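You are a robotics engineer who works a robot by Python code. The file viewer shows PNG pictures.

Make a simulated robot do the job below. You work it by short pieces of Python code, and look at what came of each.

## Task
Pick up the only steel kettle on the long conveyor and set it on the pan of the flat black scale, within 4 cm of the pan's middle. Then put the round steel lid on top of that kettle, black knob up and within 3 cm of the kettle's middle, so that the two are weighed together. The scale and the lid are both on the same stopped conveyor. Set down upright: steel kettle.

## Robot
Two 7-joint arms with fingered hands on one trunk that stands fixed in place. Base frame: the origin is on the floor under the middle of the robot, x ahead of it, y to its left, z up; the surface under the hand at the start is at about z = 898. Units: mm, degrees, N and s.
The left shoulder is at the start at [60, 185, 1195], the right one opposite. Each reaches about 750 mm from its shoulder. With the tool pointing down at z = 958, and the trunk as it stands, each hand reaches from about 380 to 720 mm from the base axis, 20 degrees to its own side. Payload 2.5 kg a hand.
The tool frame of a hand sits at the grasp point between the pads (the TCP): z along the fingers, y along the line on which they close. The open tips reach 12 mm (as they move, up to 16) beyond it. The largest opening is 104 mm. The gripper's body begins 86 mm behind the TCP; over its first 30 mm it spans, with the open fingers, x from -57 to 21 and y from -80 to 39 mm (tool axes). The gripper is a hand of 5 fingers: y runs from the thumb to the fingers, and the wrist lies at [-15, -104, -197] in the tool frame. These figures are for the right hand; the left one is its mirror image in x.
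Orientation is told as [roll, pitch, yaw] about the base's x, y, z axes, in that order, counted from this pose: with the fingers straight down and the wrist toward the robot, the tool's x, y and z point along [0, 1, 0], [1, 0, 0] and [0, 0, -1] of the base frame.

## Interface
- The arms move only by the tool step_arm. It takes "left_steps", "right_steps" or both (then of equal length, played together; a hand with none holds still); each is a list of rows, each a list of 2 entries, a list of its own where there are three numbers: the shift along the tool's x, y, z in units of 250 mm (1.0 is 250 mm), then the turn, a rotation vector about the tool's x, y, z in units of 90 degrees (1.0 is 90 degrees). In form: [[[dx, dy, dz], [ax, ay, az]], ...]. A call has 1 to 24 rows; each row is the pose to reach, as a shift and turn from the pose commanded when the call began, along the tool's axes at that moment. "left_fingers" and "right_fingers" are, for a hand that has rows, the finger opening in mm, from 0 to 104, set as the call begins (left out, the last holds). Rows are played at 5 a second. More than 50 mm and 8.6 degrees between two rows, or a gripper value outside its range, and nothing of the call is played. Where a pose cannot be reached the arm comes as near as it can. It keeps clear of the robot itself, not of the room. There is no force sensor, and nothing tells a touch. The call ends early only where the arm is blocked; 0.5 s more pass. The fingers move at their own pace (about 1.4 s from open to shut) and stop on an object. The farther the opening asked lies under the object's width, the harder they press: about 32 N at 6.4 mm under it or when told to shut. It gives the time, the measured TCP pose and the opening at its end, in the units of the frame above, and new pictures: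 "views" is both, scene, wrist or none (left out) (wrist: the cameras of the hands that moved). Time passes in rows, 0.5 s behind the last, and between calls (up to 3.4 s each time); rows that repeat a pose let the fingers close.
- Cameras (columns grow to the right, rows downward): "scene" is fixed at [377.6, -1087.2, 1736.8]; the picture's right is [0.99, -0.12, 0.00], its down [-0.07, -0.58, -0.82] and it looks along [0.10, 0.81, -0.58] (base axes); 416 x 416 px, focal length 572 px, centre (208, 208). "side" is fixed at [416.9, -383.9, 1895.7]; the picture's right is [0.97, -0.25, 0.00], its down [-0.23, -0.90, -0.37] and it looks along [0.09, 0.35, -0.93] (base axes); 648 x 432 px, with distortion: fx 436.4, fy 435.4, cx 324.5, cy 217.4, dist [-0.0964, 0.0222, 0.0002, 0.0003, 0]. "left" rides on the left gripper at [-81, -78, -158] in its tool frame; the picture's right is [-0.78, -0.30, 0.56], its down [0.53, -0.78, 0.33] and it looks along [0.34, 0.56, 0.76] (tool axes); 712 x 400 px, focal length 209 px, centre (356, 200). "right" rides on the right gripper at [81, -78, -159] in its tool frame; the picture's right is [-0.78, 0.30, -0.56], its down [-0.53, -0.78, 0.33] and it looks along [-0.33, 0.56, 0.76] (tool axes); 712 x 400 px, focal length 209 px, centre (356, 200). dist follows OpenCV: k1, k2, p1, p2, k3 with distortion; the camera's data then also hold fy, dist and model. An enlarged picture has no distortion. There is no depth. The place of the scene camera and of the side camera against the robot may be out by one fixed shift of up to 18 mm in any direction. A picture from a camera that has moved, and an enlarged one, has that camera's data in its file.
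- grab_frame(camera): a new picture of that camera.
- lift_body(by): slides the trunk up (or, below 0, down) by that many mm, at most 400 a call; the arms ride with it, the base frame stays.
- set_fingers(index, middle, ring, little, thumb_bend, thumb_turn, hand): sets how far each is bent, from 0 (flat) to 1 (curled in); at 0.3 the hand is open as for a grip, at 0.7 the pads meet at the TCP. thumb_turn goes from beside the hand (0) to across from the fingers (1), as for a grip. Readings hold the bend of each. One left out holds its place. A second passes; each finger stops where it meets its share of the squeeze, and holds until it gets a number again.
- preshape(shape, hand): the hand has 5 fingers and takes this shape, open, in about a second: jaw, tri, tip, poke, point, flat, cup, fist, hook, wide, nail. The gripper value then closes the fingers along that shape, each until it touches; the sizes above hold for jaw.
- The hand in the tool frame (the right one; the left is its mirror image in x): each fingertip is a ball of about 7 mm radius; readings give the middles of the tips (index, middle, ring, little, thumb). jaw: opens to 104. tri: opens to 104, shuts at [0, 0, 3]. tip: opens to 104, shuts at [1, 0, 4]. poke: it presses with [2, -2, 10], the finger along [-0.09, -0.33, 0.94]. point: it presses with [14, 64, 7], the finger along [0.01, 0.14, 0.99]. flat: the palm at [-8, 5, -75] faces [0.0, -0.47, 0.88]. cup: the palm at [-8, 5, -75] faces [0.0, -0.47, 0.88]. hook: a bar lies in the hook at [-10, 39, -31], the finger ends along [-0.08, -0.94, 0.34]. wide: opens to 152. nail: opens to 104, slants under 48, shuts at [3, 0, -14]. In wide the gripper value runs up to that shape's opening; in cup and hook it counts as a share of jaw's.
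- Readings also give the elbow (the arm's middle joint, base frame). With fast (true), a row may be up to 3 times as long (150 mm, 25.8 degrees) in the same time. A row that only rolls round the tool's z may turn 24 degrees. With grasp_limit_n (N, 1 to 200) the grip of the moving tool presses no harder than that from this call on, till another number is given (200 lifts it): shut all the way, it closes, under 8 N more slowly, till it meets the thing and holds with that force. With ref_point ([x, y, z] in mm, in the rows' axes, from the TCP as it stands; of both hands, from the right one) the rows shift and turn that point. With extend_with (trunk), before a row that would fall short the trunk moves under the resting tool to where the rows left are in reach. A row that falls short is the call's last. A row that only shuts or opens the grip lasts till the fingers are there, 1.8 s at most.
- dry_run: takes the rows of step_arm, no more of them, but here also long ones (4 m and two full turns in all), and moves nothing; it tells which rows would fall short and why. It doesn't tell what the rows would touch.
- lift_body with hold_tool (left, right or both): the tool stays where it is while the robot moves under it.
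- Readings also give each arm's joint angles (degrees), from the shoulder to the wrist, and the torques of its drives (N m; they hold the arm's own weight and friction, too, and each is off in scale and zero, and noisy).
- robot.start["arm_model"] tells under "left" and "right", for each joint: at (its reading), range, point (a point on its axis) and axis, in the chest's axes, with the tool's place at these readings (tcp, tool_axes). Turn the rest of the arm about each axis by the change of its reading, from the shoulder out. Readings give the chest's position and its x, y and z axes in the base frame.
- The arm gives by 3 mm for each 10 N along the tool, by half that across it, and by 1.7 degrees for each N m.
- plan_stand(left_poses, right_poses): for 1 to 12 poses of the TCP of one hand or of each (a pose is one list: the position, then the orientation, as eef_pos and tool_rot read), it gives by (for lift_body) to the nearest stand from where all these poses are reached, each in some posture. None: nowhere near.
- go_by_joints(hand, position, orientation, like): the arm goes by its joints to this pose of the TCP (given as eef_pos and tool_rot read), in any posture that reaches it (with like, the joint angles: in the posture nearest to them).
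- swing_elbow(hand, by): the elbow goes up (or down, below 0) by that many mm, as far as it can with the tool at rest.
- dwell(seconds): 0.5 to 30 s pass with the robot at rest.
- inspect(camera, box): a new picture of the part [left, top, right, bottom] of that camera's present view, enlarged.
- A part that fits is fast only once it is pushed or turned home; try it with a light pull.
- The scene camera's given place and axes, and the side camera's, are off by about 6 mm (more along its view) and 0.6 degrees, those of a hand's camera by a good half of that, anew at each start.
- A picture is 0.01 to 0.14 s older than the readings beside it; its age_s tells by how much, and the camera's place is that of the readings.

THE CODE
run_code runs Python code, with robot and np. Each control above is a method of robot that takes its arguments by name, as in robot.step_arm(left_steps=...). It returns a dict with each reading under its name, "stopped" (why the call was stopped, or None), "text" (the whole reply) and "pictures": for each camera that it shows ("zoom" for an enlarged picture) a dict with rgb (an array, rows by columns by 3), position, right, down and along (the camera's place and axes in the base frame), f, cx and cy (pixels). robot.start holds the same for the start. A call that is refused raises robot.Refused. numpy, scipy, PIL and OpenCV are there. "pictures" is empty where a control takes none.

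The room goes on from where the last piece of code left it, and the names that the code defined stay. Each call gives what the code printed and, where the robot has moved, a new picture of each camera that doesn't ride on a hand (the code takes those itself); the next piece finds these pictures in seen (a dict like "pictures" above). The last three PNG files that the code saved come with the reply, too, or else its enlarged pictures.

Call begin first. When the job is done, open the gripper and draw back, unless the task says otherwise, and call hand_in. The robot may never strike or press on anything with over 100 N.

Request:
begin()

```text
The code runs in /workdir/runs/start0.
time_s: 0.0
left_eef_pos: [505.7, 70.0, 1227.8]
left_tool_rot: [0.0, 0.1, 0.0]
left_finger_gap: 103.6
left_shape: jaw
left_bend: [0.3, 0.3, 0.3, 0.3, 0.3, 0.97]
left_fingertips: [[-5.8, 57.7, 3.0], [11.5, 58.6, 3.7], [28.4, 60.0, 0.1], [42.5, 57.0, -19.3], [0.3, -59.7, 1.7]]
left_joint angles: [100.9, 18.9, -52.8, 82.7, 59.7, -111.8, 49.6]
left_joint torques: [11.46, 0.31, 4.33, 1.04, -0.69, 0.38, -0.03]
left_elbow: [313.9, 256.5, 1258.3]
right_eef_pos: [337.2, -227.8, 1219.0]
right_tool_rot: [0.1, -0.1, -0.2]
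right_finger_gap: 103.6
right_shape: jaw
right_bend: [0.3, 0.3, 0.3, 0.3, 0.3, 0.97]
right_fingertips: [[5.8, 58.1, 3.2], [-11.3, 59.2, 3.6], [-27.8, 58.8, 0.2], [-43.2, 56.7, -18.9], [0.1, -58.9, 2.7]]
right_joint angles: [12.9, 123.5, 28.9, 123.4, 116.1, -74.3, 45.2]
right_joint torques: [3.09, 5.51, 2.6, -3.88, -0.45, 0.55, 0.01]
right_elbow: [41.8, -403.0, 1350.8]
trunk travel left (down, up): [-750.0, 100.0]
chest position: [4.0, -0.9, 1194.6]
chest axes: [[1.0, 0.0, -0.0031], [0.0, 1.0, 0.001], [0.0031, -0.001, 1.0]]
at 0 s; pictures: scene, side
```

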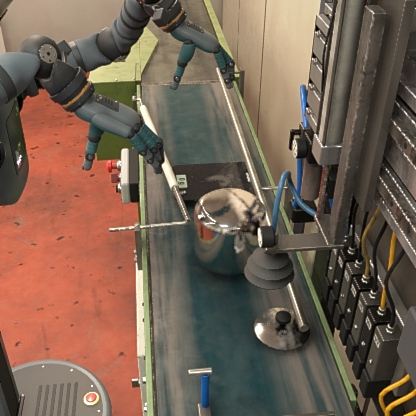

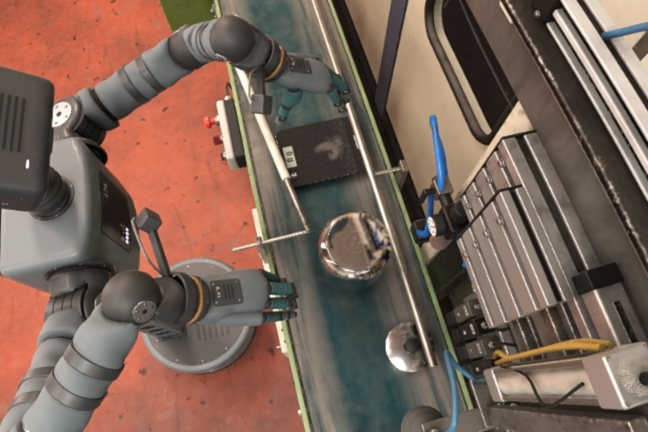

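```python
from PIL import Image
import json
print(robot.start.keys())
print(robot.start['arm_model'])
def save(p,name,scale=1):
    im=Image.fromarray(np.asarray(p['rgb']).astype(np.uint8))
    if scale!=1: im=im.resize((int(im.width*scale),int(im.height*scale)),Image.LANCZOS)
    im.save(name)
def cam(p): return {k:(np.round(v,4).tolist() if k!='rgb' and not isinstance(v,str) else None) for k,v in p.items()}
for k,p in robot.start['pictures'].items(): print(k,cam(p))
z1=robot.inspect(camera='side',box=[290,180,430,320]); save(z1['pictures']['zoom'],'a.png'); print(cam(z1['pictures']['zoom']))
z2=robot.inspect(camera='scene',box=[170,160,310,300]); save(z2['pictures']['zoom'],'b.png'); print(cam(z2['pictures']['zoom']))
z3=robot.inspect(camera='scene',box=[235,280,325,370]); save(z3['pictures']['zoom'],'c.png'); print(cam(z3['pictures']['zoom']))
```

```text
dict_keys(['stopped', 'text', 'time_s', 'left_eef_pos', 'left_tool_rot', 'left_finger_gap', 'left_shape', 'left_bend', 'left_fingertips', 'left_joint angles', 'left_joint torques', 'left_elbow', 'right_eef_pos', 'right_tool_rot', 'right_finger_gap', 'right_shape', 'right_bend', 'right_fingertips', 'right_joint angles', 'right_joint torques', 'right_elbow', 'trunk travel left (down, up)', 'chest position', 'chest axes', 'pictures', 'arm_model'])
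{'left': {'at': [100.88, 18.91, -52.84, 82.69, 59.67, -111.8, 49.59], 'range': [[-66.0, 170.0], [-23.0, 147.0], [-147.0, 147.0], [2.0, 144.0], [-164.0, 164.0], [-115.0, 115.0], [-172.0, 172.0]], 'point': [[56.2, 126.0, 0.0], [56.2, 186.2, 0.0], [131.4, 212.4, 14.6], [309.7, 258.7, 61.7], [348.5, 209.4, 117.6], [392.7, 87.0, 232.2], [426.0, 87.0, 188.5]], 'axis': [[0.0, -1.0, 0.001], [-0.1918, 0.001, 0.9814], [-0.9285, -0.3243, -0.1811], [0.345, -0.5722, -0.744], [-0.2547, 0.7059, -0.661], [-0.6055, -0.6493, -0.4601], [-0.6055, 0.0006, 0.7959]], 'slides': [False, False, False, False, False, False, False], 'tcp': [498.0, 71.8, 35.5], 'tool_axes': [[-0.0007, 1.0, -0.0013], [1.0, 0.0007, 0.0046], [0.0046, -0.0013, -1.0]]}, 'right': {'at': [12.85, 123.52, 28.88, 123.37, 116.1, -74.26, 45.19], 'range': [[-66.0, 170.0], [-23.0, 147.0], [-147.0, 147.0], [2.0, 144.0], [-164.0, 164.0], [-115.0, 115.0], [-172.0, 172.0]], 'point': [[56.2, -123.6, 0.3], [56.2, -183.8, 0.3], [46.2, -251.3, 44.0], [37.9, -403.4, 157.6], [101.7, -358.8, 189.1], [224.0, -240.6, 223.0], [257.3, -240.7, 179.3]], 'axis': [[0.0, -1.0, 0.001], [-0.9742, -0.0002, -0.2255], [-0.1245, -0.8331, 0.5389], [-0.6352, 0.4842, 0.6018], [0.7051, 0.6815, 0.1959], [0.5625, -0.7058, 0.4306], [0.6068, -0.0013, -0.7948]], 'slides': [False, False, False, False, False, False, False], 'tcp': [329.7, -225.9, 26.5], 'tool_axes': [[0.0018, 1.0, -0.0002], [1.0, -0.0018, 0.0063], [0.0063, -0.0002, -1.0]]}}
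scene {'position': [377.6, -1087.2, 1736.8], 'right': [0.9929, -0.1192, 0.0], 'down': [-0.0691, -0.5751, -0.8152], 'along': [0.0972, 0.8094, -0.5792], 'f': 571.5, 'cx': 208.0, 'cy': 208.0, 'age_s': 0.04, 'rgb': None}
right {'position': [259.2, -147.0, 1379.3], 'right': [0.2936, -0.7773, 0.5563], 'down': [-0.7782, -0.5324, -0.3332], 'along': [0.5552, -0.3351, -0.7612], 'f': 209.2, 'cx': 356.0, 'cy': 200.0, 'age_s': 0.029, 'rgb': None}
left {'position': [428.8, -11.9, 1385.6], 'right': [-0.2969, -0.776, -0.5565], 'down': [-0.7771, 0.5351, -0.3316], 'along': [0.555, 0.334, -0.7619], 'f': 209.2, 'cx': 356.0, 'cy': 200.0, 'age_s': 0.043, 'rgb': None}
side {'position': [416.9, -383.9, 1895.7], 'right': [0.9689, -0.2474, 0.0], 'down': [-0.2302, -0.9017, -0.366], 'along': [0.0905, 0.3546, -0.9306], 'f': 436.4, 'cx': 324.5, 'cy': 217.4, 'fy': 435.4, 'dist': [-0.0964, 0.0222, 0.0002, 0.0003, 0.0], 'model': None, 'age_s': 0.039, 'rgb': None}
{'position': [416.9, -383.9, 1895.7], 'right': [0.9689, -0.2474, 0.0], 'down': [-0.2302, -0.9017, -0.366], 'along': [0.0905, 0.3546, -0.9306], 'f': 1344.0, 'cx': 213.1, 'cy': 116.1, 'age_s': 0.039, 'rgb': None}
{'position': [377.6, -1087.2, 1736.8], 'right': [0.9929, -0.1192, 0.0], 'down': [-0.0691, -0.5751, -0.8152], 'along': [0.0972, 0.8094, -0.5792], 'f': 1698.1, 'cx': 112.9, 'cy': 142.6, 'age_s': 0.04, 'rgb': None}
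{'position': [377.6, -1087.2, 1736.8], 'right': [0.9929, -0.1192, 0.0], 'down': [-0.0691, -0.5751, -0.8152], 'along': [0.0972, 0.8094, -0.5792], 'f': 2641.5, 'cx': -124.8, 'cy': -332.8, 'age_s': 0.04, 'rgb': None}
at 0 s; pictures: a.png, b.png, c.png
```

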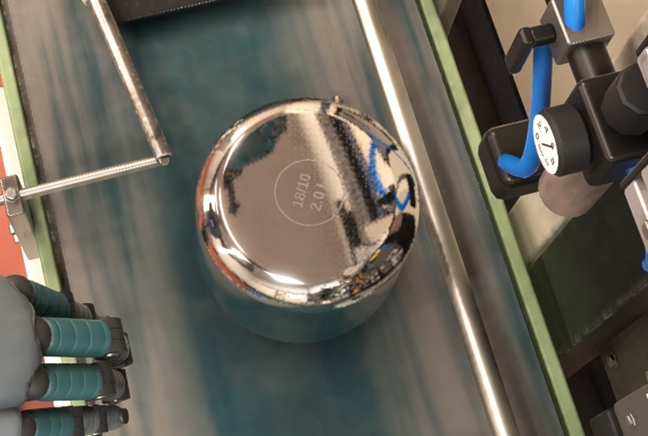

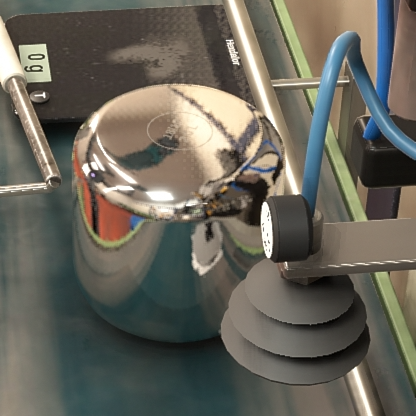

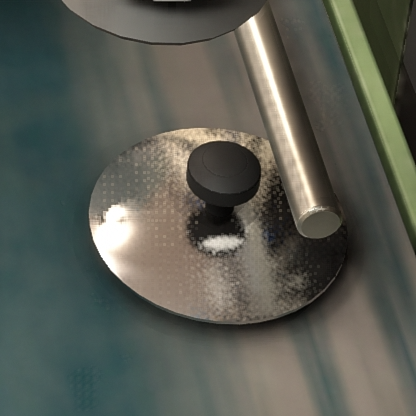

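```python
L=robot.grab_frame(camera='left')['pictures']['left']; R=robot.grab_frame(camera='right')['pictures']['right']
save(L,'a.png',2); save(R,'b.png',2)
S=robot.grab_frame(camera='side')['pictures']['side']; save(S,'c.png',2)
```

```text
at 0 s; pictures: a.png, b.png, c.png
```

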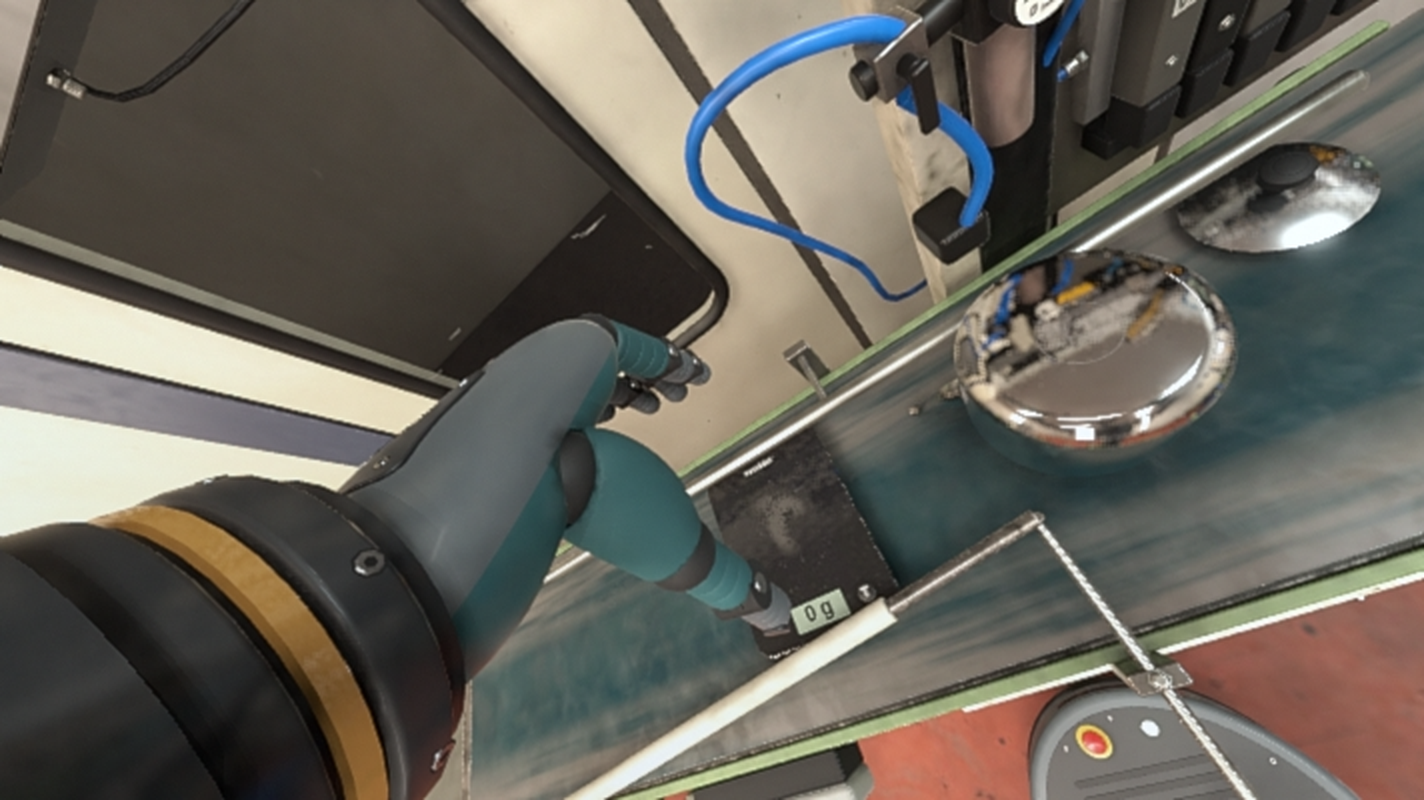

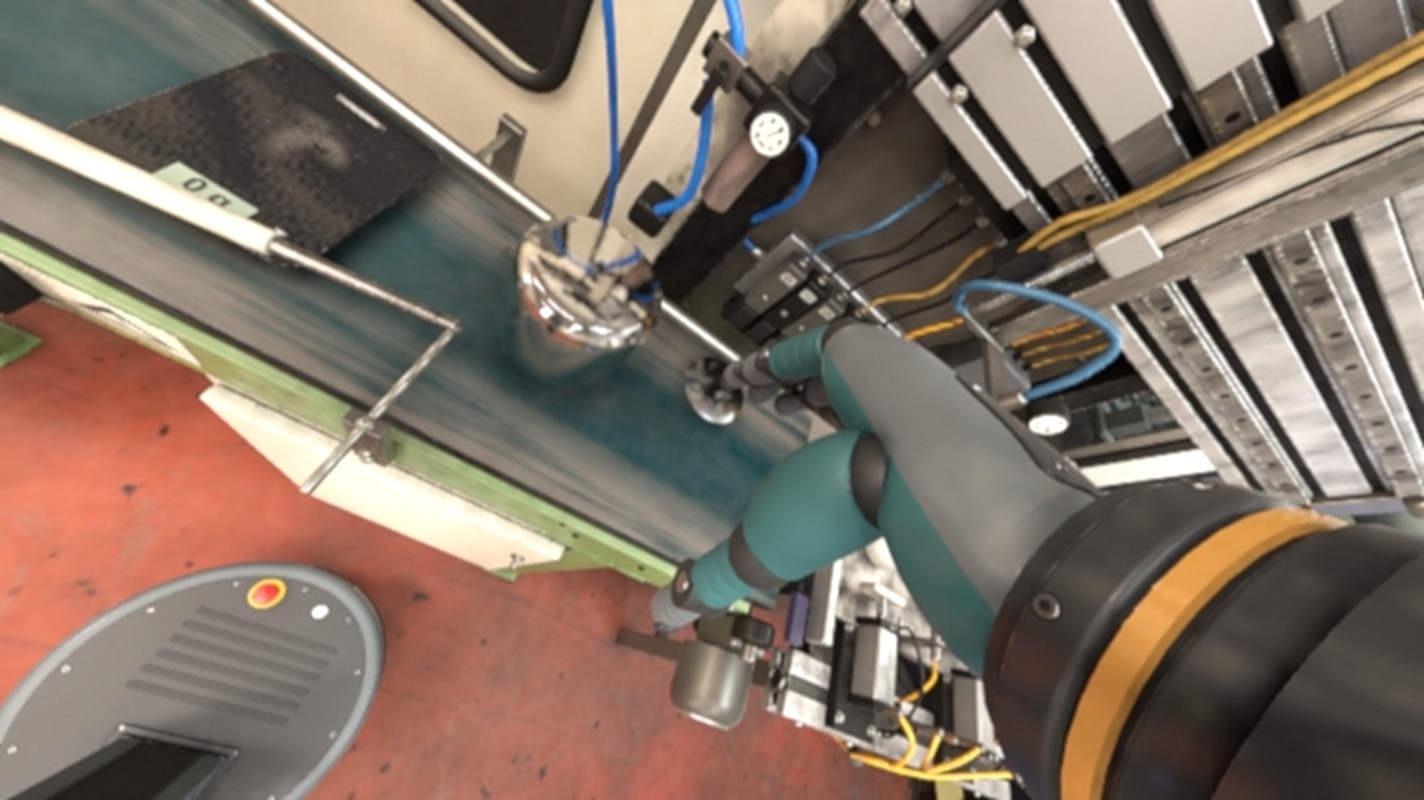

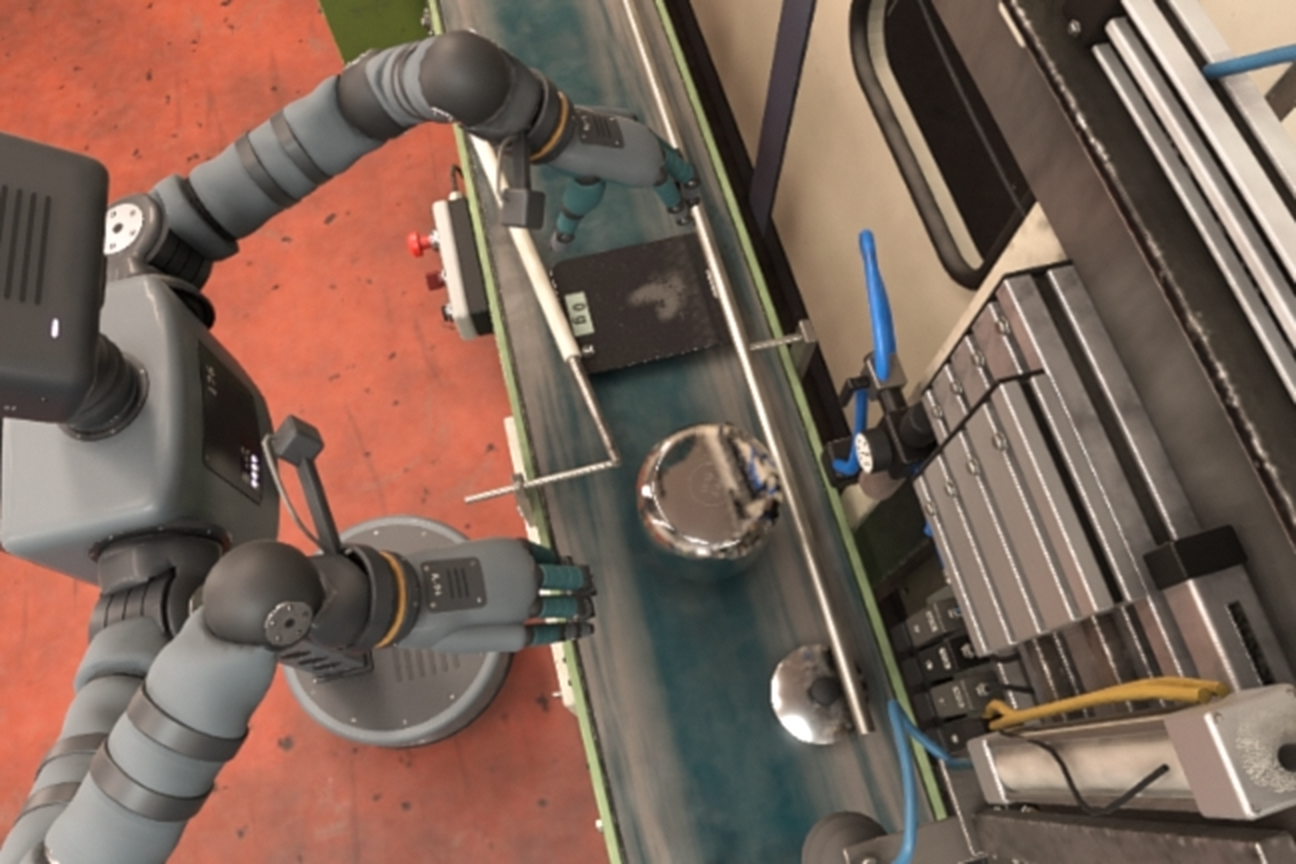

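```python
zl=robot.inspect(camera='left',box=[440,105,640,255])['pictures']['zoom']; save(zl,'a.png',1.5); print(cam(zl),zl['rgb'].shape)
zr=robot.inspect(camera='right',box=[230,90,380,220])['pictures']['zoom']; save(zr,'b.png',1.5); print(cam(zr),zr['rgb'].shape)
zs=robot.inspect(camera='scene',box=[180,175,280,285])['pictures']['zoom']; save(zs,'c.png',2); print(cam(zs),zs['rgb'].shape)
```

```text
{'position': [428.8, -11.9, 1385.6], 'right': [-0.2969, -0.776, -0.5565], 'down': [-0.7771, 0.5351, -0.3316], 'along': [0.555, 0.334, -0.7619], 'f': 557.9, 'cx': -134.7, 'cy': 253.3, 'age_s': 0.043, 'rgb': None} (400, 712, 3)
{'position': [259.2, -147.0, 1379.3], 'right': [0.2936, -0.7773, 0.5563], 'down': [-0.7782, -0.5324, -0.3332], 'along': [0.5552, -0.3351, -0.7612], 'f': 643.7, 'cx': 512.9, 'cy': 338.5, 'age_s': 0.029, 'rgb': None} (400, 712, 3)
{'position': [377.6, -1087.2, 1736.8], 'right': [0.9929, -0.1192, 0.0], 'down': [-0.0691, -0.5751, -0.8152], 'along': [0.0972, 0.8094, -0.5792], 'f': 2161.2, 'cx': 124.8, 'cy': 124.8, 'age_s': 0.04, 'rgb': None} (416, 416, 3)
at 0 s; pictures: a.png, b.png, c.png
```

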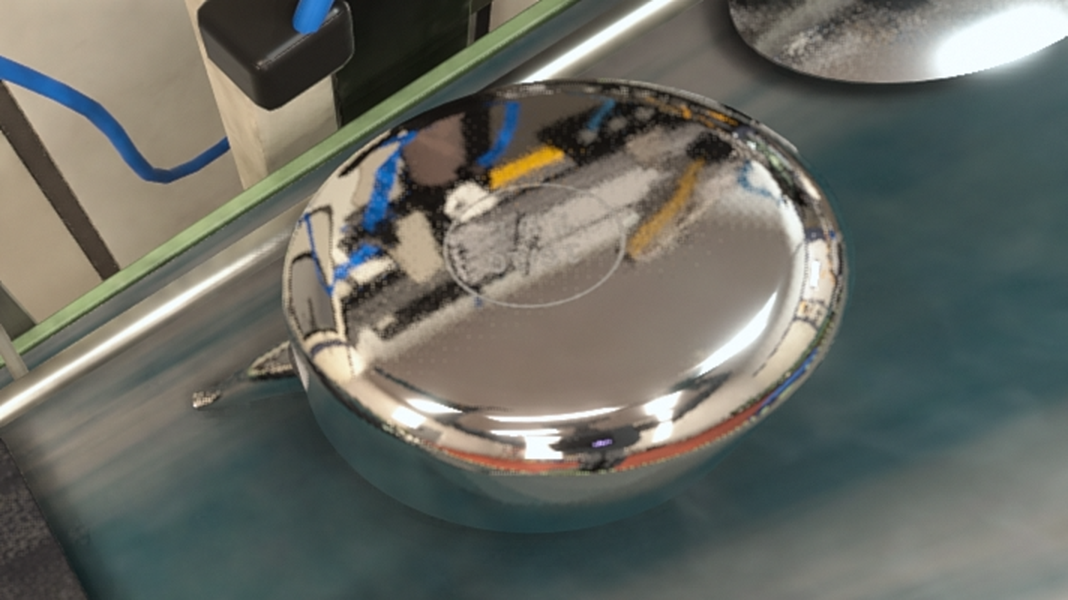

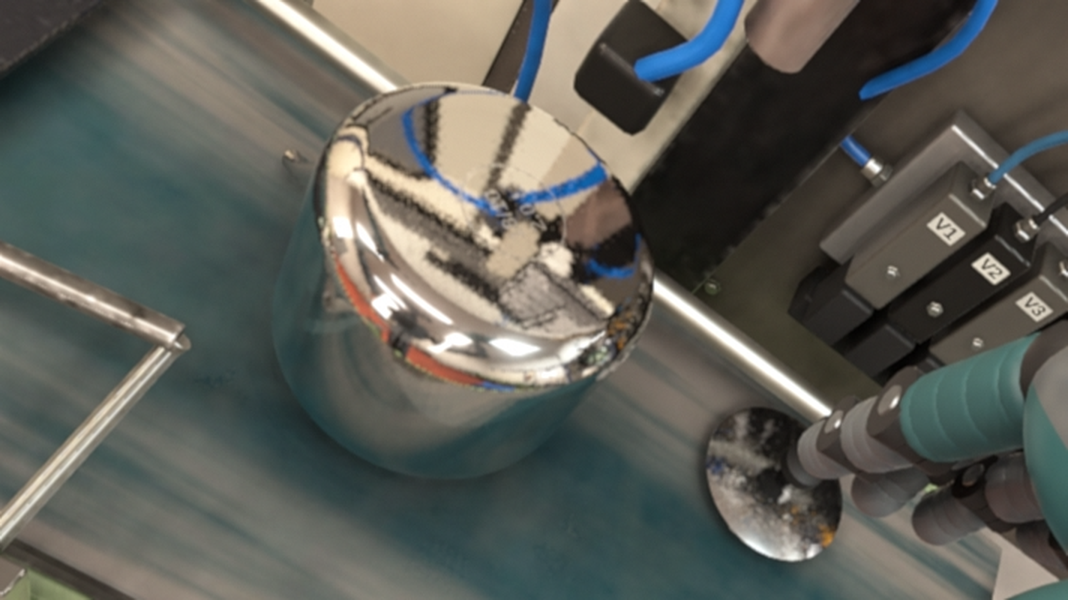

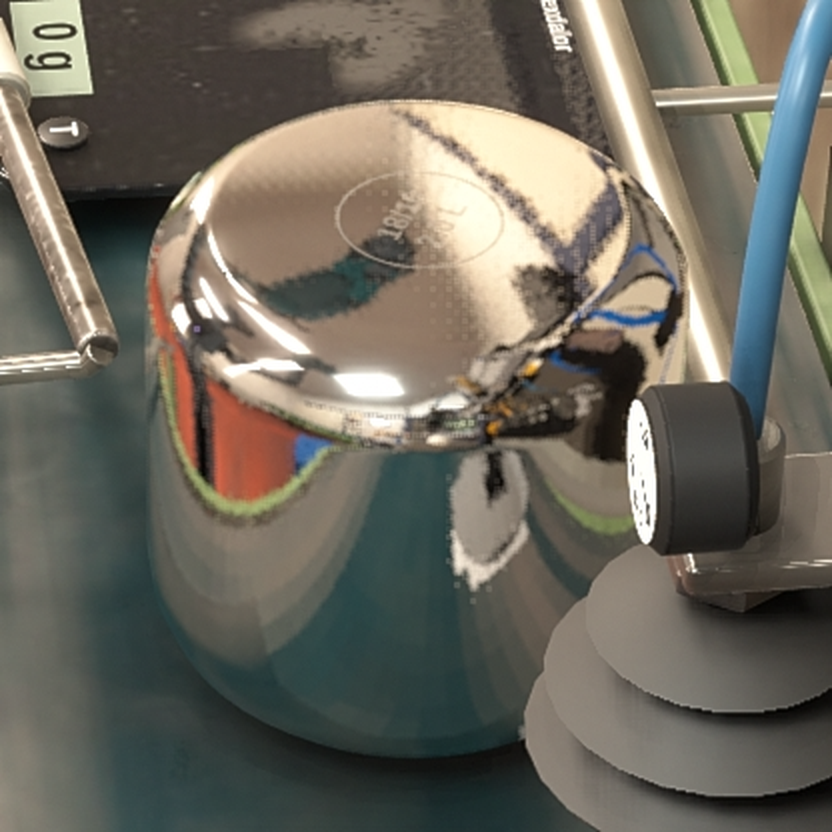

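```python
import cv2
from scipy.spatial.transform import Rotation as Rot
def ray(p,u,v):
    f=p['f']; fy=p.get('fy',f) or f
    x=(u-p['cx'])/f; y=(v-p['cy'])/fy
    if p.get('dist') is not None:
        K=np.array([[f,0,p['cx']],[0,fy,p['cy']],[0,0,1.]])
        x,y=cv2.undistortPoints(np.array([[[u,v]]],float),K,np.array(p['dist'],float))[0,0]
    d=x*np.array(p['right'])+y*np.array(p['down'])+np.array(p['along'])
    return np.array(p['position'],float),d/np.linalg.norm(d)
def proj(p,X):
    X=np.atleast_2d(np.array(X,float))-np.array(p['position'])
    x=X@np.array(p['right']);y=X@np.array(p['down']);z=X@np.array(p['along'])
    x=x/z;y=y/z; f=p['f']; fy=p.get('fy',f) or f
    if p.get('dist') is not None:
        k1,k2,p1,p2,k3=p['dist']; r2=x*x+y*y; c=1+k1*r2+k2*r2*r2+k3*r2**3
        x,y=x*c+2*p1*x*y+p2*(r2+2*x*x), y*c+p1*(r2+2*y*y)+2*p2*x*y
    return np.c_[p['cx']+f*x,p['cy']+fy*y]
def tri(*obs):
    A=np.zeros((3,3));b=np.zeros(3);rs=[]
    for p,u,v in obs:
        o,d=ray(p,u,v);M=np.eye(3)-np.outer(d,d);A+=M;b+=M@o;rs.append((o,M))
    X=np.linalg.solve(A,b)
    return np.round(X,1),[round(float(np.linalg.norm(M@(X-o))),1) for o,M in rs]
def onz(p,u,v,z):
    o,d=ray(p,u,v);return np.round(o+d*(z-o[2])/d[2],1)
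Z1=z1['pictures']['zoom'];Z2=z2['pictures']['zoom'];Z3=z3['pictures']['zoom']
print(Z1['rgb'].shape)
print('mark',tri((Z1,307,192),(zs,210,109.5),(zl,356,163.3),(zr,515/1.5,207/1.5)))
print('mark',tri((Z1,307,192),(zs,210,109.5)),tri((zl,356,163.3),(zr,515/1.5,207/1.5)))
print('spout',tri((Z1,337,100),(zl,197/1.5,402/1.5),(zr,288/1.5,156/1.5)),tri((zl,197/1.5,402/1.5),(zr,288/1.5,156/1.5)))
print('rail corner',tri((Z1,164,160),(zs,50,174),(L,1038/2,518/2),(R,457/2,326/2)),tri((L,1038/2,518/2),(R,457/2,326/2)),tri((Z1,164,160),(zs,50,174)))
print('knob',tri((Z3,223,166),(S,824/2,690/2),(L,1287/2,166/2)),tri((Z3,223,166),(S,824/2,690/2)))
print('rail end',tri((Z3,320,222),(S,865/2,732/2),(L,1362/2,78/2)))
print('T button',tri((zs,32,65),(L,866/2,592/2),(S,588/2,350/2)))
for n,(u,v) in dict(a=(552,263),b=(695,235),c=(722,345),d=(590,375)).items(): print(n,onz(S,u/2,v/2,915))
for u,v in [(283,50),(442,160),(68,128),(325,255)]: print('R',onz(R,u/2,v/2,915))
for u,v in [(900,590),(815,428),(708,490),(768,660)]: print('L',onz(L,u/2,v/2,915))
```

```text
(436, 648, 3)
mark (array([ 542.6, -131.8, 1060.2]), [1.9, 3.5, 1.7, 2.1])
mark (array([ 541.8, -132.2, 1059.9]), [2.6, 2.6]) (array([ 544.1, -131.7, 1059.6]), [1.7, 1.7])
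spout (array([609. , -21.9, 915.2]), [1.3, 1.6, 0.7]) (array([606.8, -22.5, 918. ]), [0.9, 0.9])
rail corner (array([461.8, -53. , 964.7]), [2.2, 5.0, 2.3, 2.3]) (array([464.1, -52.5, 962. ]), [1.6, 1.6]) (array([460.3, -53.8, 965. ]), [3.6, 3.6])
knob (array([ 614.7, -348.9,  947.6]), [5.6, 2.2, 3.8]) (array([ 612.6, -349.8,  948.1]), [3.7, 3.7])
rail end (array([ 637.5, -401.8,  968.5]), [3.9, 2.4, 1.5])
T button (array([462.9, 107.1, 936.9]), [4.1, 2.0, 2.8])
a [448.8 257.4 915. ]
b [642.8 253.  915. ]
c [631.6  85.2 915. ]
d [461.1  85.4 915. ]
R [658.4 253.1 915. ]
R [665.1  88.8 915. ]
R [461.1 253.2 915. ]
R [480.6  80.4 915. ]
L [456.6  80.5 915. ]
L [648.4  79.4 915. ]
L [650.9 247.6 915. ]
L [443.4 242.1 915. ]
at 0 s; pictures: none, as the robot has not moved
```

```python
from PIL import ImageDraw
def circ(c,r,ax=(0,0,1),n=90):
    ax=np.array(ax,float);ax/=np.linalg.norm(ax)
    a=np.cross(ax,[1,0,0] if abs(ax[0])<.9 else [0,1,0]);a/=np.linalg.norm(a);b=np.cross(ax,a)
    t=np.linspace(0,2*np.pi,n);return np.array(c,float)+r*(np.outer(np.cos(t),a)+np.outer(np.sin(t),b))
def over(p,curves,name=None,scale=2,dots=True):
    im=Image.fromarray(np.asarray(p['rgb']).astype(np.uint8));im=im.resize((int(im.width*scale),int(im.height*scale)),Image.LANCZOS)
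    d=ImageDraw.Draw(im);cols=['red','lime','cyan','magenta','yellow','orange']
    for i,c in enumerate(curves):
        q=proj(p,c)*scale
        if dots:
            for u,v in q:d.ellipse([u-1,v-1,u+1,v+1],fill=cols[i%6])
        else: d.line([tuple(x) for x in q],fill=cols[i%6])
    if name: im.save(name)
    return im
# silhouette tangents: distance of rays from the vertical axis
def axdist(p,u,v,c):
    o,d=ray(p,u,v);d2=d[:2]/np.linalg.norm(d[:2]);w=np.array(c)-o[:2];t=(w@d2)/np.linalg.norm(d[:2])
    return round(float(d2[0]*w[1]-d2[1]*w[0]),1),round(float(o[2]+t*d[2]),1)
c=[542.6,-131.8]
for u,v in [(148,270),(146,400),(146,520),(153,590),(688,270),(686,370)]: print('scene',axdist(zs,u/2,v/2,c))
for u,v in [(315,185),(290,245),(274,300),(630,345),(580,405),(550,435)]: print('right',axdist(zr,u/1.5,v/1.5,c))
cur=[circ([*c,1060],60),circ([*c,1044],74),circ([*c,930],72),circ([*c,898],55)]
over(zs,cur,'a.png');over(zr,cur,'b.png');over(zl,cur,'c.png')
```

```text
scene (-77.9, 1043.6)
scene (-79.1, 998.7)
scene (-79.7, 955.5)
scene (-78.0, 929.2)
scene (70.4, 1048.2)
scene (71.9, 1014.2)
right (-68.9, 1025.1)
right (-70.6, 979.8)
right (-69.8, 931.7)
right (72.3, 1051.6)
right (75.0, 994.6)
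right (74.8, 957.5)
at 0 s; pictures: a.png, b.png, c.png
```

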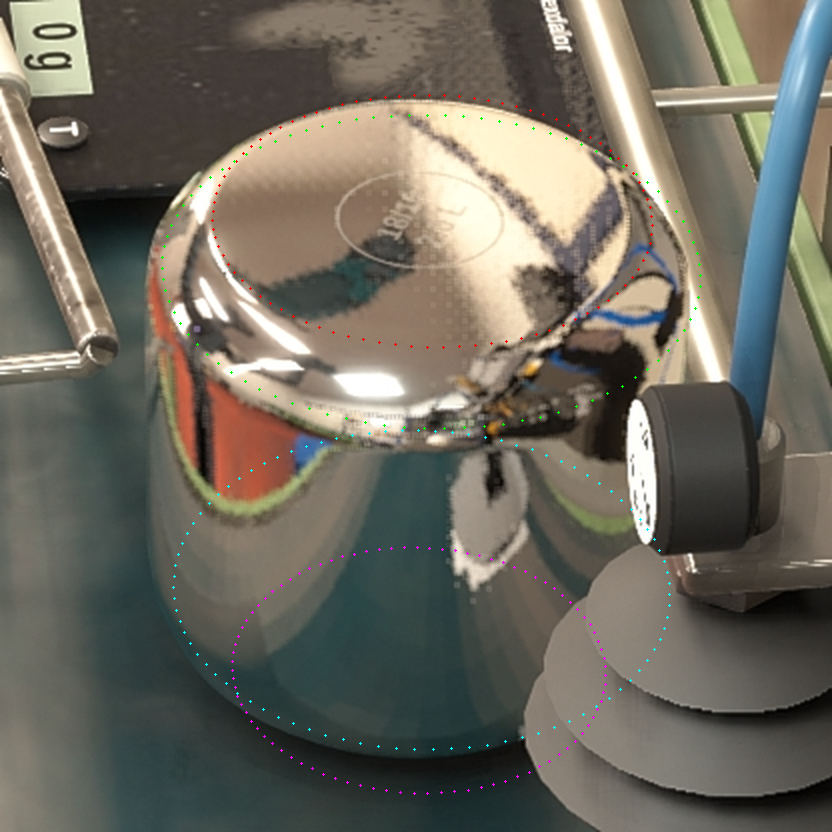

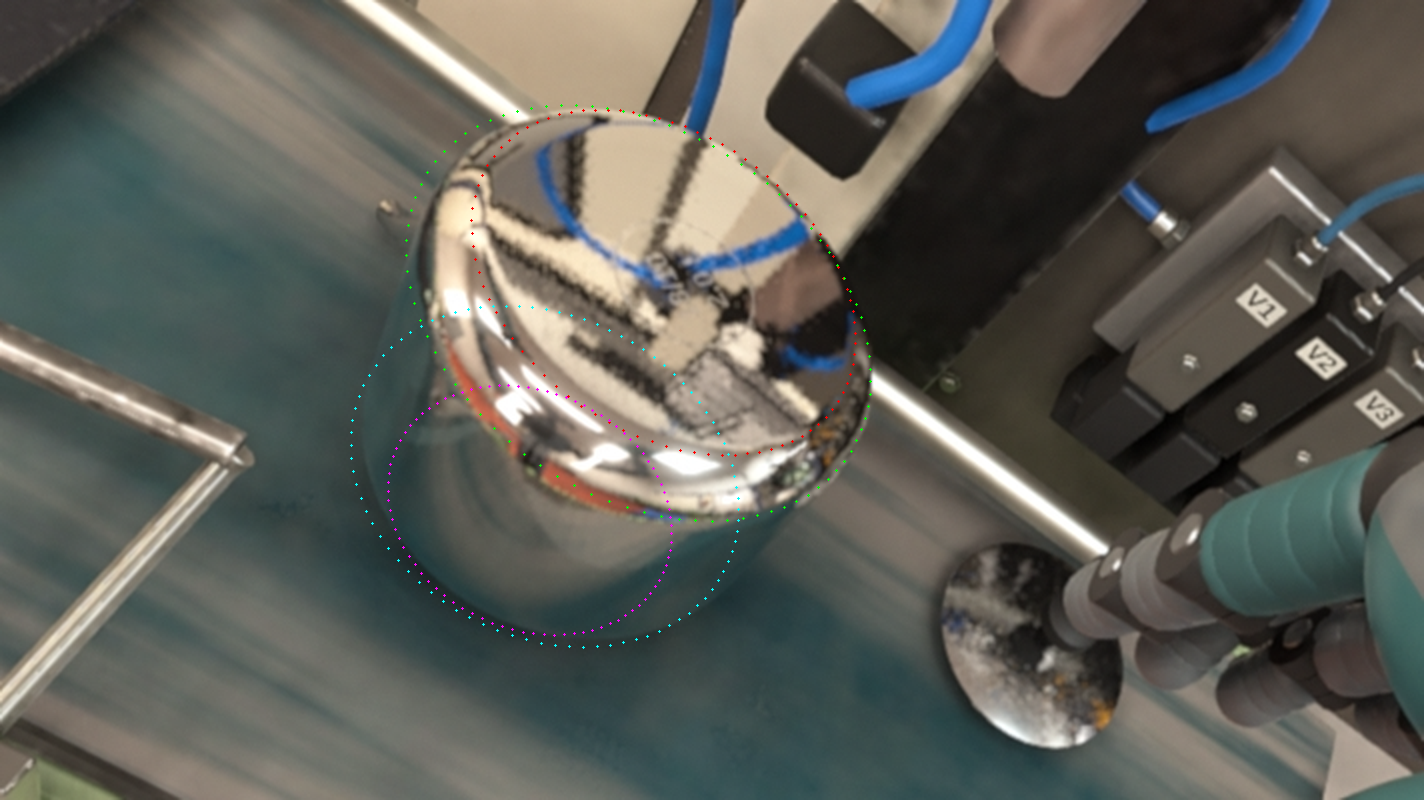

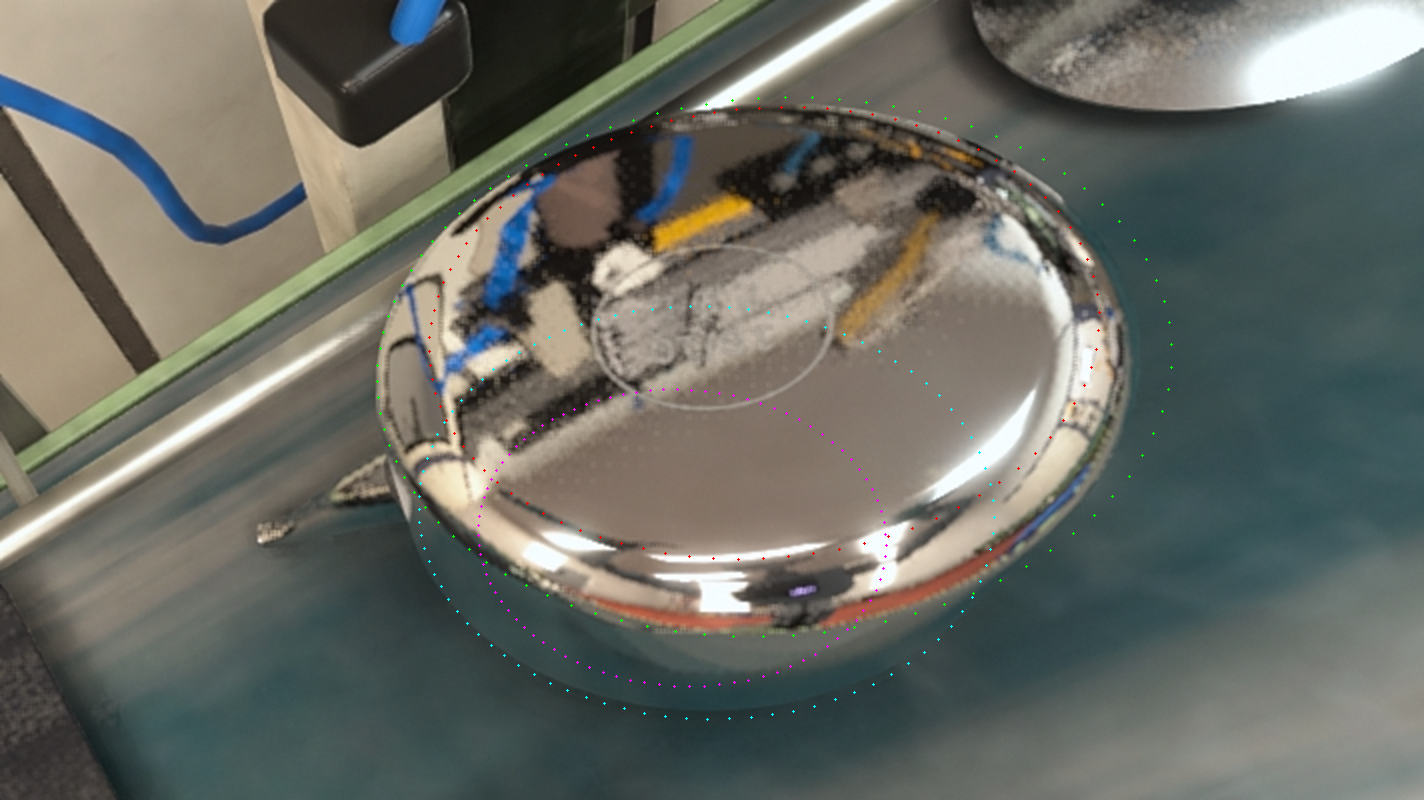

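```python
import time
R0=np.array([[0,1,0],[1,0,0],[0,0,-1.]]).T
def rpy2R(r): return Rot.from_euler('xyz',r,degrees=True).as_matrix()@R0
def R2rpy(M): return Rot.from_matrix(M@R0.T).as_euler('xyz',degrees=True)
st=dict(robot.start)
def upd(r):
    st.update({k:v for k,v in r.items() if k!='pictures'});return r
def pose(h): return np.array(st[h+'_eef_pos'],float),rpy2R(st[h+'_tool_rot'])
def show(h):
    print(h,'pos',st[h+'_eef_pos'],'rot',st[h+'_tool_rot'],'gap',st[h+'_finger_gap'],'bend',st[h+'_bend'],'\n  q',st[h+'_joint angles'],'tau',st[h+'_joint torques'],'elbow',st[h+'_elbow'],'stopped',st['stopped'],'chest',st['chest position'])
AM=robot.start['arm_model']
def fk(h,q,cp=None,ca=None,full=False):
    m=AM[h];cp=np.array(st['chest position'] if cp is None else cp,float);C=np.array(st['chest axes'] if ca is None else ca,float).T
    Rm=C.copy();t=cp.copy();pts=[];axs=[]
    for i in range(7):
        p=np.array(m['point'][i]);a=np.array(m['axis'][i]);a=a/np.linalg.norm(a)
        pts.append(Rm@p+t);axs.append(Rm@a)
        Ri=Rot.from_rotvec(a*np.radians(q[i]-m['at'][i])).as_matrix()
        t=t+Rm@(p-Ri@p);Rm=Rm@Ri
    P=Rm@np.array(m['tcp'])+t;T=Rm@np.array(m['tool_axes']).T
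    return (P,T,np.array(pts),np.array(axs)) if full else (P,T)
for h in ('left','right'):
    P,T,pts,axs=fk(h,st[h+'_joint angles'],full=True);print(P,R2rpy(T),pts.round(0), (T.T@(pts[5]-P)).round(), (T.T@axs[6]).round(2))
r=upd(robot.preshape(shape='wide',hand='left'));print(r['text'])
```

```text
[ 501.95880783   70.66305572 1228.92510704] [-0.06272825 -0.10342226  0.00394048] [[  60.  125. 1195.]
 [  60.  185. 1195.]
 [ 135.  211. 1209.]
 [ 314.  258. 1256.]
 [ 353.  208. 1311.]
 [ 397.   86. 1426.]
 [ 430.   86. 1382.]] [  15. -104. -197.] [-0.  -0.6 -0.8]
[ 333.58389803 -226.81574483 1219.96894387] [ 0.02739914 -0.20721774 -0.09506538] [[  60. -125. 1195.]
 [  60. -185. 1195.]
 [  50. -252. 1238.]
 [  42. -405. 1352.]
 [ 106. -360. 1383.]
 [ 228. -242. 1417.]
 [ 262. -242. 1373.]] [ -15. -104. -197.] [-0.   0.6  0.8]
time_s: 0.9
left_eef_pos: [505.2, 70.0, 1227.4]
left_tool_rot: [0.1, 0.2, 0.0]
left_finger_gap: 149.1
left_shape: wide
left_bend: [0.14, 0.17, 0.16, 0.03, 0.0, 1.0]
left_fingertips: [[-6.1, 82.6, -12.8], [11.6, 81.8, -11.6], [28.0, 80.0, -13.9], [45.2, 75.4, -34.3], [0.2, -83.5, -14.5]]
left_joint angles: [100.8, 18.9, -52.9, 82.8, 59.7, -111.9, 49.6]
left_joint torques: [11.43, 0.38, 4.36, 1.07, -0.73, 0.43, -0.01]
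left_elbow: [313.9, 256.5, 1258.3]
right_eef_pos: [337.1, -227.7, 1219.0]
right_tool_rot: [0.1, 0.0, -0.2]
right_finger_gap: 103.6
right_shape: jaw
right_bend: [0.3, 0.3, 0.3, 0.3, 0.3, 0.97]
right_fingertips: [[5.8, 58.1, 3.2], [-11.3, 59.2, 3.6], [-27.8, 58.8, 0.2], [-43.2, 56.7, -18.9], [0.1, -58.9, 2.7]]
right_joint angles: [12.8, 123.6, 28.9, 123.3, 116.2, -74.3, 45.2]
right_joint torques: [3.2, 5.24, 2.74, -3.74, -0.48, 0.55, -0.01]
right_elbow: [41.8, -403.0, 1350.8]
trunk travel left (down, up): [-750.0, 100.0]
chest position: [3.9, -0.9, 1194.6]
chest axes: [[1.0, 0.0, -0.0031], [0.0, 1.0, 0.001], [0.0031, -0.001, 1.0]]
at 1 s; pictures: scene, side
```

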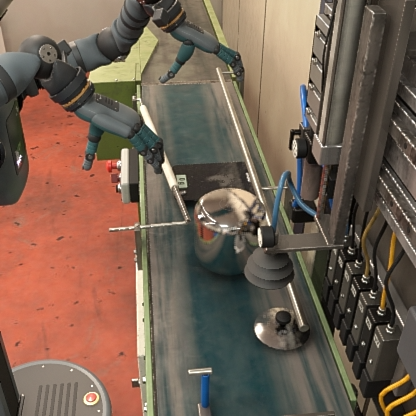

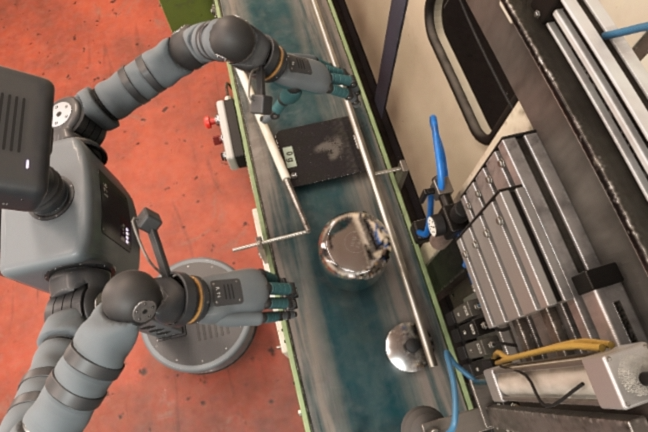

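```python
r=upd(robot.preshape(shape='wide',hand='right'));print(st['right_bend'],st['right_fingertips'])
def grid(h,p,xs=(0,)):
    P,T=pose(h);cs=[]
    for x in xs:
        cs.append(np.array([P+T@np.array([x,y,z]) for y in range(-100,101,20) for z in range(-120,21,20)]))
    return cs
def tips(h):
    P,T=pose(h);return P+np.array(st[h+'_fingertips'])@T.T
zz=robot.inspect(camera='scene',box=[60,70,190,190])['pictures']['zoom']
over(zz,grid('right',zz)+[tips('right')],'a.png',2.2)
zz2=robot.inspect(camera='scene',box=[140,0,260,110])['pictures']['zoom']
over(zz2,grid('left',zz2)+[tips('left')],'b.png',2.2)
for b in (0.0,0.08,0.22,0.4,0.5):
    r=upd(robot.set_fingers(index=b,middle=b,ring=b,little=b,thumb_bend=b,thumb_turn=1.0,hand='right'));print(b,st['right_bend'],st['right_fingertips'],st['right_finger_gap'])
r=upd(robot.preshape(shape='wide',hand='right'))
```

```text
[0.15, 0.16, 0.14, 0.03, 0.0, 1.0] [[6.3, 81.9, -12.9], [-11.0, 81.6, -13.1], [-27.6, 82.4, -14.3], [-45.1, 74.8, -34.2], [-0.1, -83.3, -13.9]]
0.0 [0.0, 0.0, 0.01, 0.0, 0.06, 0.94] [[12.3, 95.5, -25.6], [-11.6, 105.5, -19.0], [-32.2, 96.9, -23.6], [-52.4, 76.3, -35.4], [2.4, -76.0, -5.5]] 159.1
0.08 [0.09, 0.08, 0.07, 0.07, 0.1, 0.95] [[9.9, 87.4, -15.9], [-11.7, 94.8, -10.4], [-30.9, 89.1, -15.2], [-50.4, 71.8, -31.2], [2.4, -75.7, -5.7]] 148.3
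0.22 [0.22, 0.22, 0.22, 0.22, 0.22, 0.97] [[7.5, 69.9, -3.3], [-10.4, 72.9, 1.0], [-28.0, 70.5, -4.1], [-46.5, 63.2, -22.8], [0.8, -65.7, -1.2]] 121.8
0.4 [0.4, 0.4, 0.4, 0.41, 0.4, 0.99] [[6.4, 46.6, 3.6], [-11.4, 45.5, 4.1], [-27.9, 46.1, 0.1], [-41.5, 45.8, -14.1], [0.2, -47.1, 2.3]] 78.7
0.5 [0.5, 0.5, 0.5, 0.43, 0.49, 1.0] [[5.7, 33.5, 3.6], [-10.6, 32.6, 4.7], [-27.8, 34.6, 0.5], [-45.1, 44.5, -12.9], [-1.1, -33.7, 2.4]] 53.1
at 9 s; pictures: scene, side, a.png, b.png
```

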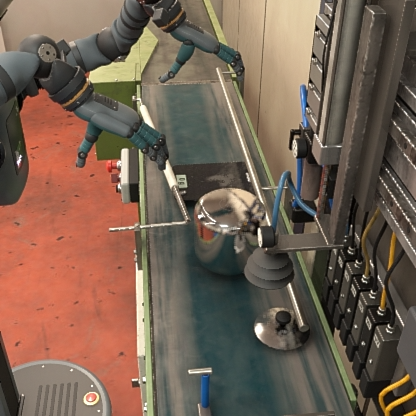

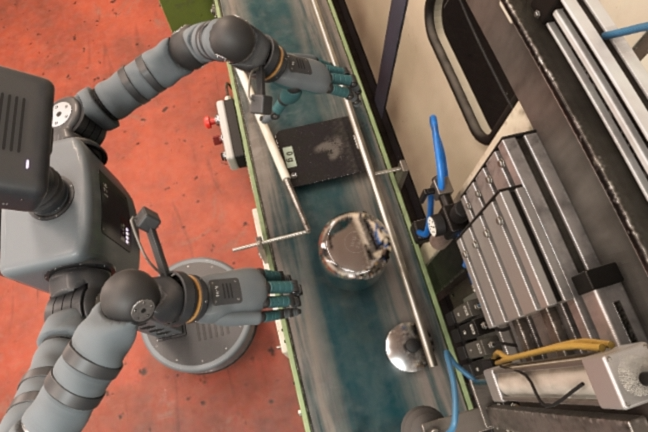

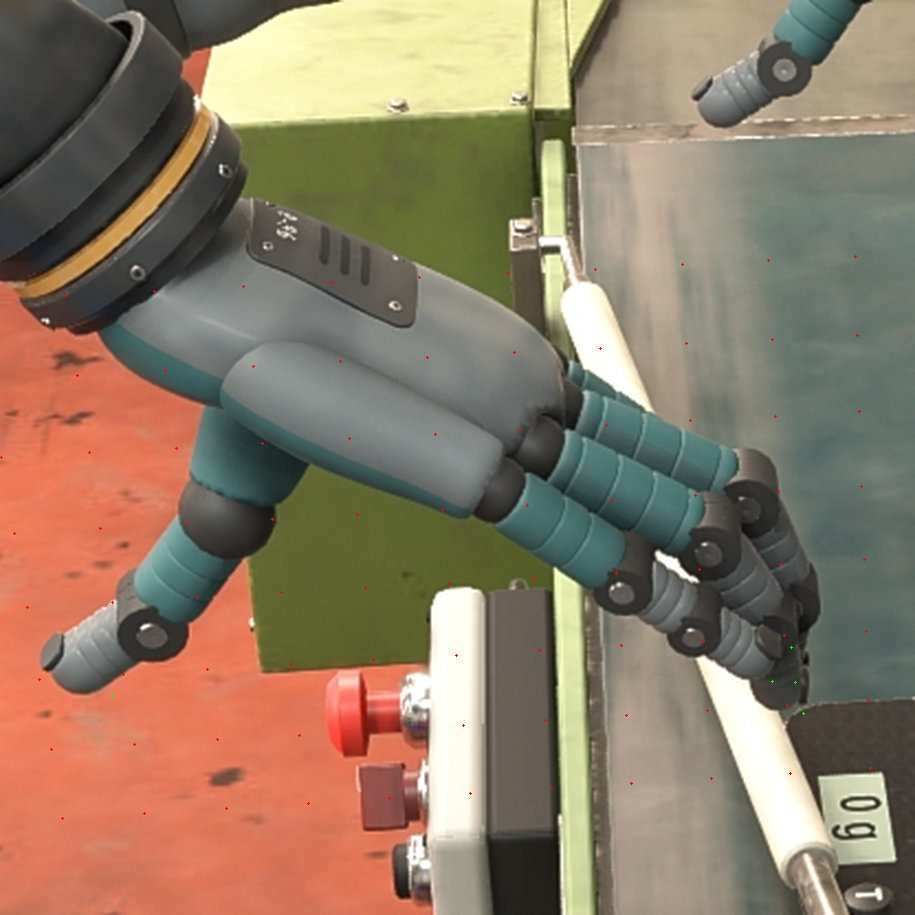

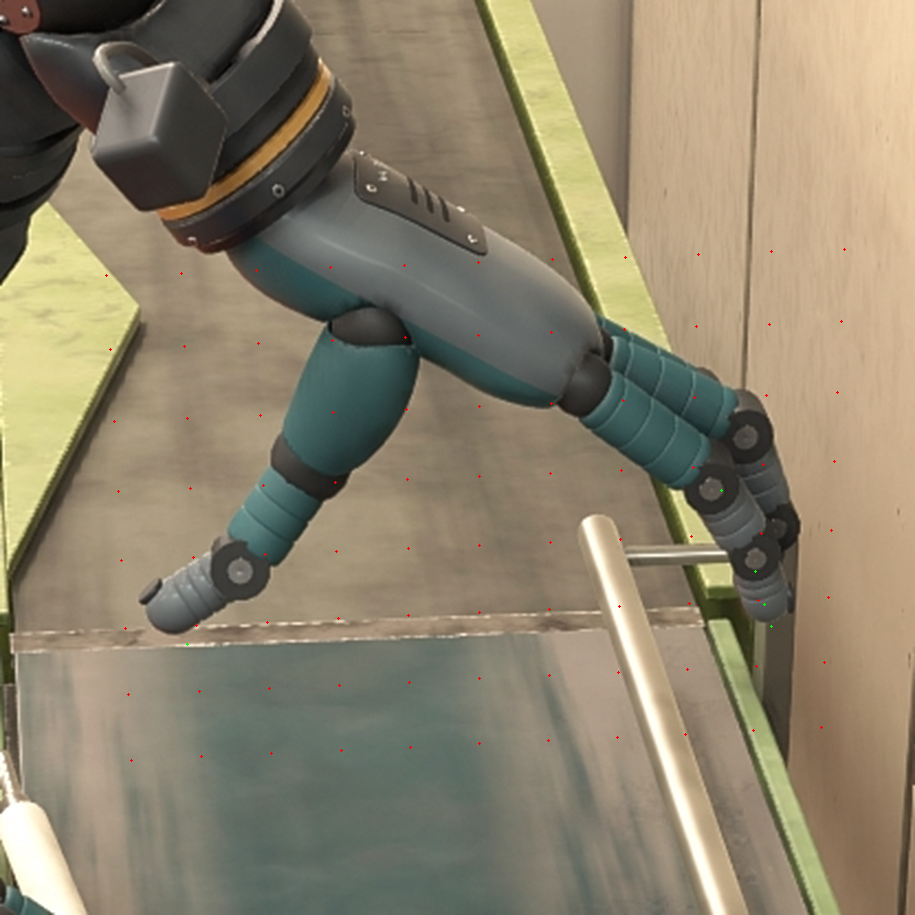

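```python
C=robot.grab_frame(camera='scene')['pictures']['scene']
za=robot.inspect(camera='scene',box=[208,60,416,268])['pictures']['zoom'];save(za,'a.png',2)
zb=robot.inspect(camera='scene',box=[100,208,308,416])['pictures']['zoom'];save(zb,'b.png',2)
zc=robot.inspect(camera='side',box=[270,260,528,432])['pictures']['zoom'];save(zc,'c.png',2)
print('gauge reg',tri((Z1,548,143),(R,770/2,132/2),(L,1037/2,8/2)))
print('bowl bottom',tri((zr,778/1.5,62/1.5),(L,1003/2,138/2)))
print('rod end',tri((S,467/2,499/2),(R,306/2,490/2),(C,109,230)))
print('rod post',tri((Z1,10,190),(R,365/2,425/2),(L,1160/2,682/2)))
for p,n,pts in [(S,'side',[(590,720),(610,860),(500,330),(445,20),(940,820),(850,540),(740,200)])]:
    for u,v in pts: print(n,(u,v),onz(p,u/2,v/2,905))
```

```text
gauge reg (array([ 658.4, -180.9, 1201.1]), [0.9, 6.9, 7.2])
bowl bottom (array([ 702. , -190.6, 1083.5]), [5.2, 5.2])
rod end (array([286.4, -52.3, 955.8]), [3.8, 4.6, 8.0])
rod post (array([350. , -49.2, 957.3]), [3.1, 3.4, 1.3])
side (590, 720) [ 368.  -315.1  905. ]
side (610, 860) [ 355.6 -459.1  905. ]
side (500, 330) [363.5 181.7 905. ]
side (445, 20) [377.8 744.2 905. ]
side (940, 820) [ 704.2 -511.1  905. ]
side (850, 540) [ 708.5 -193.2  905. ]
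side (740, 200) [720.7 300.  905. ]
at 9 s; pictures: a.png, b.png, c.png
```

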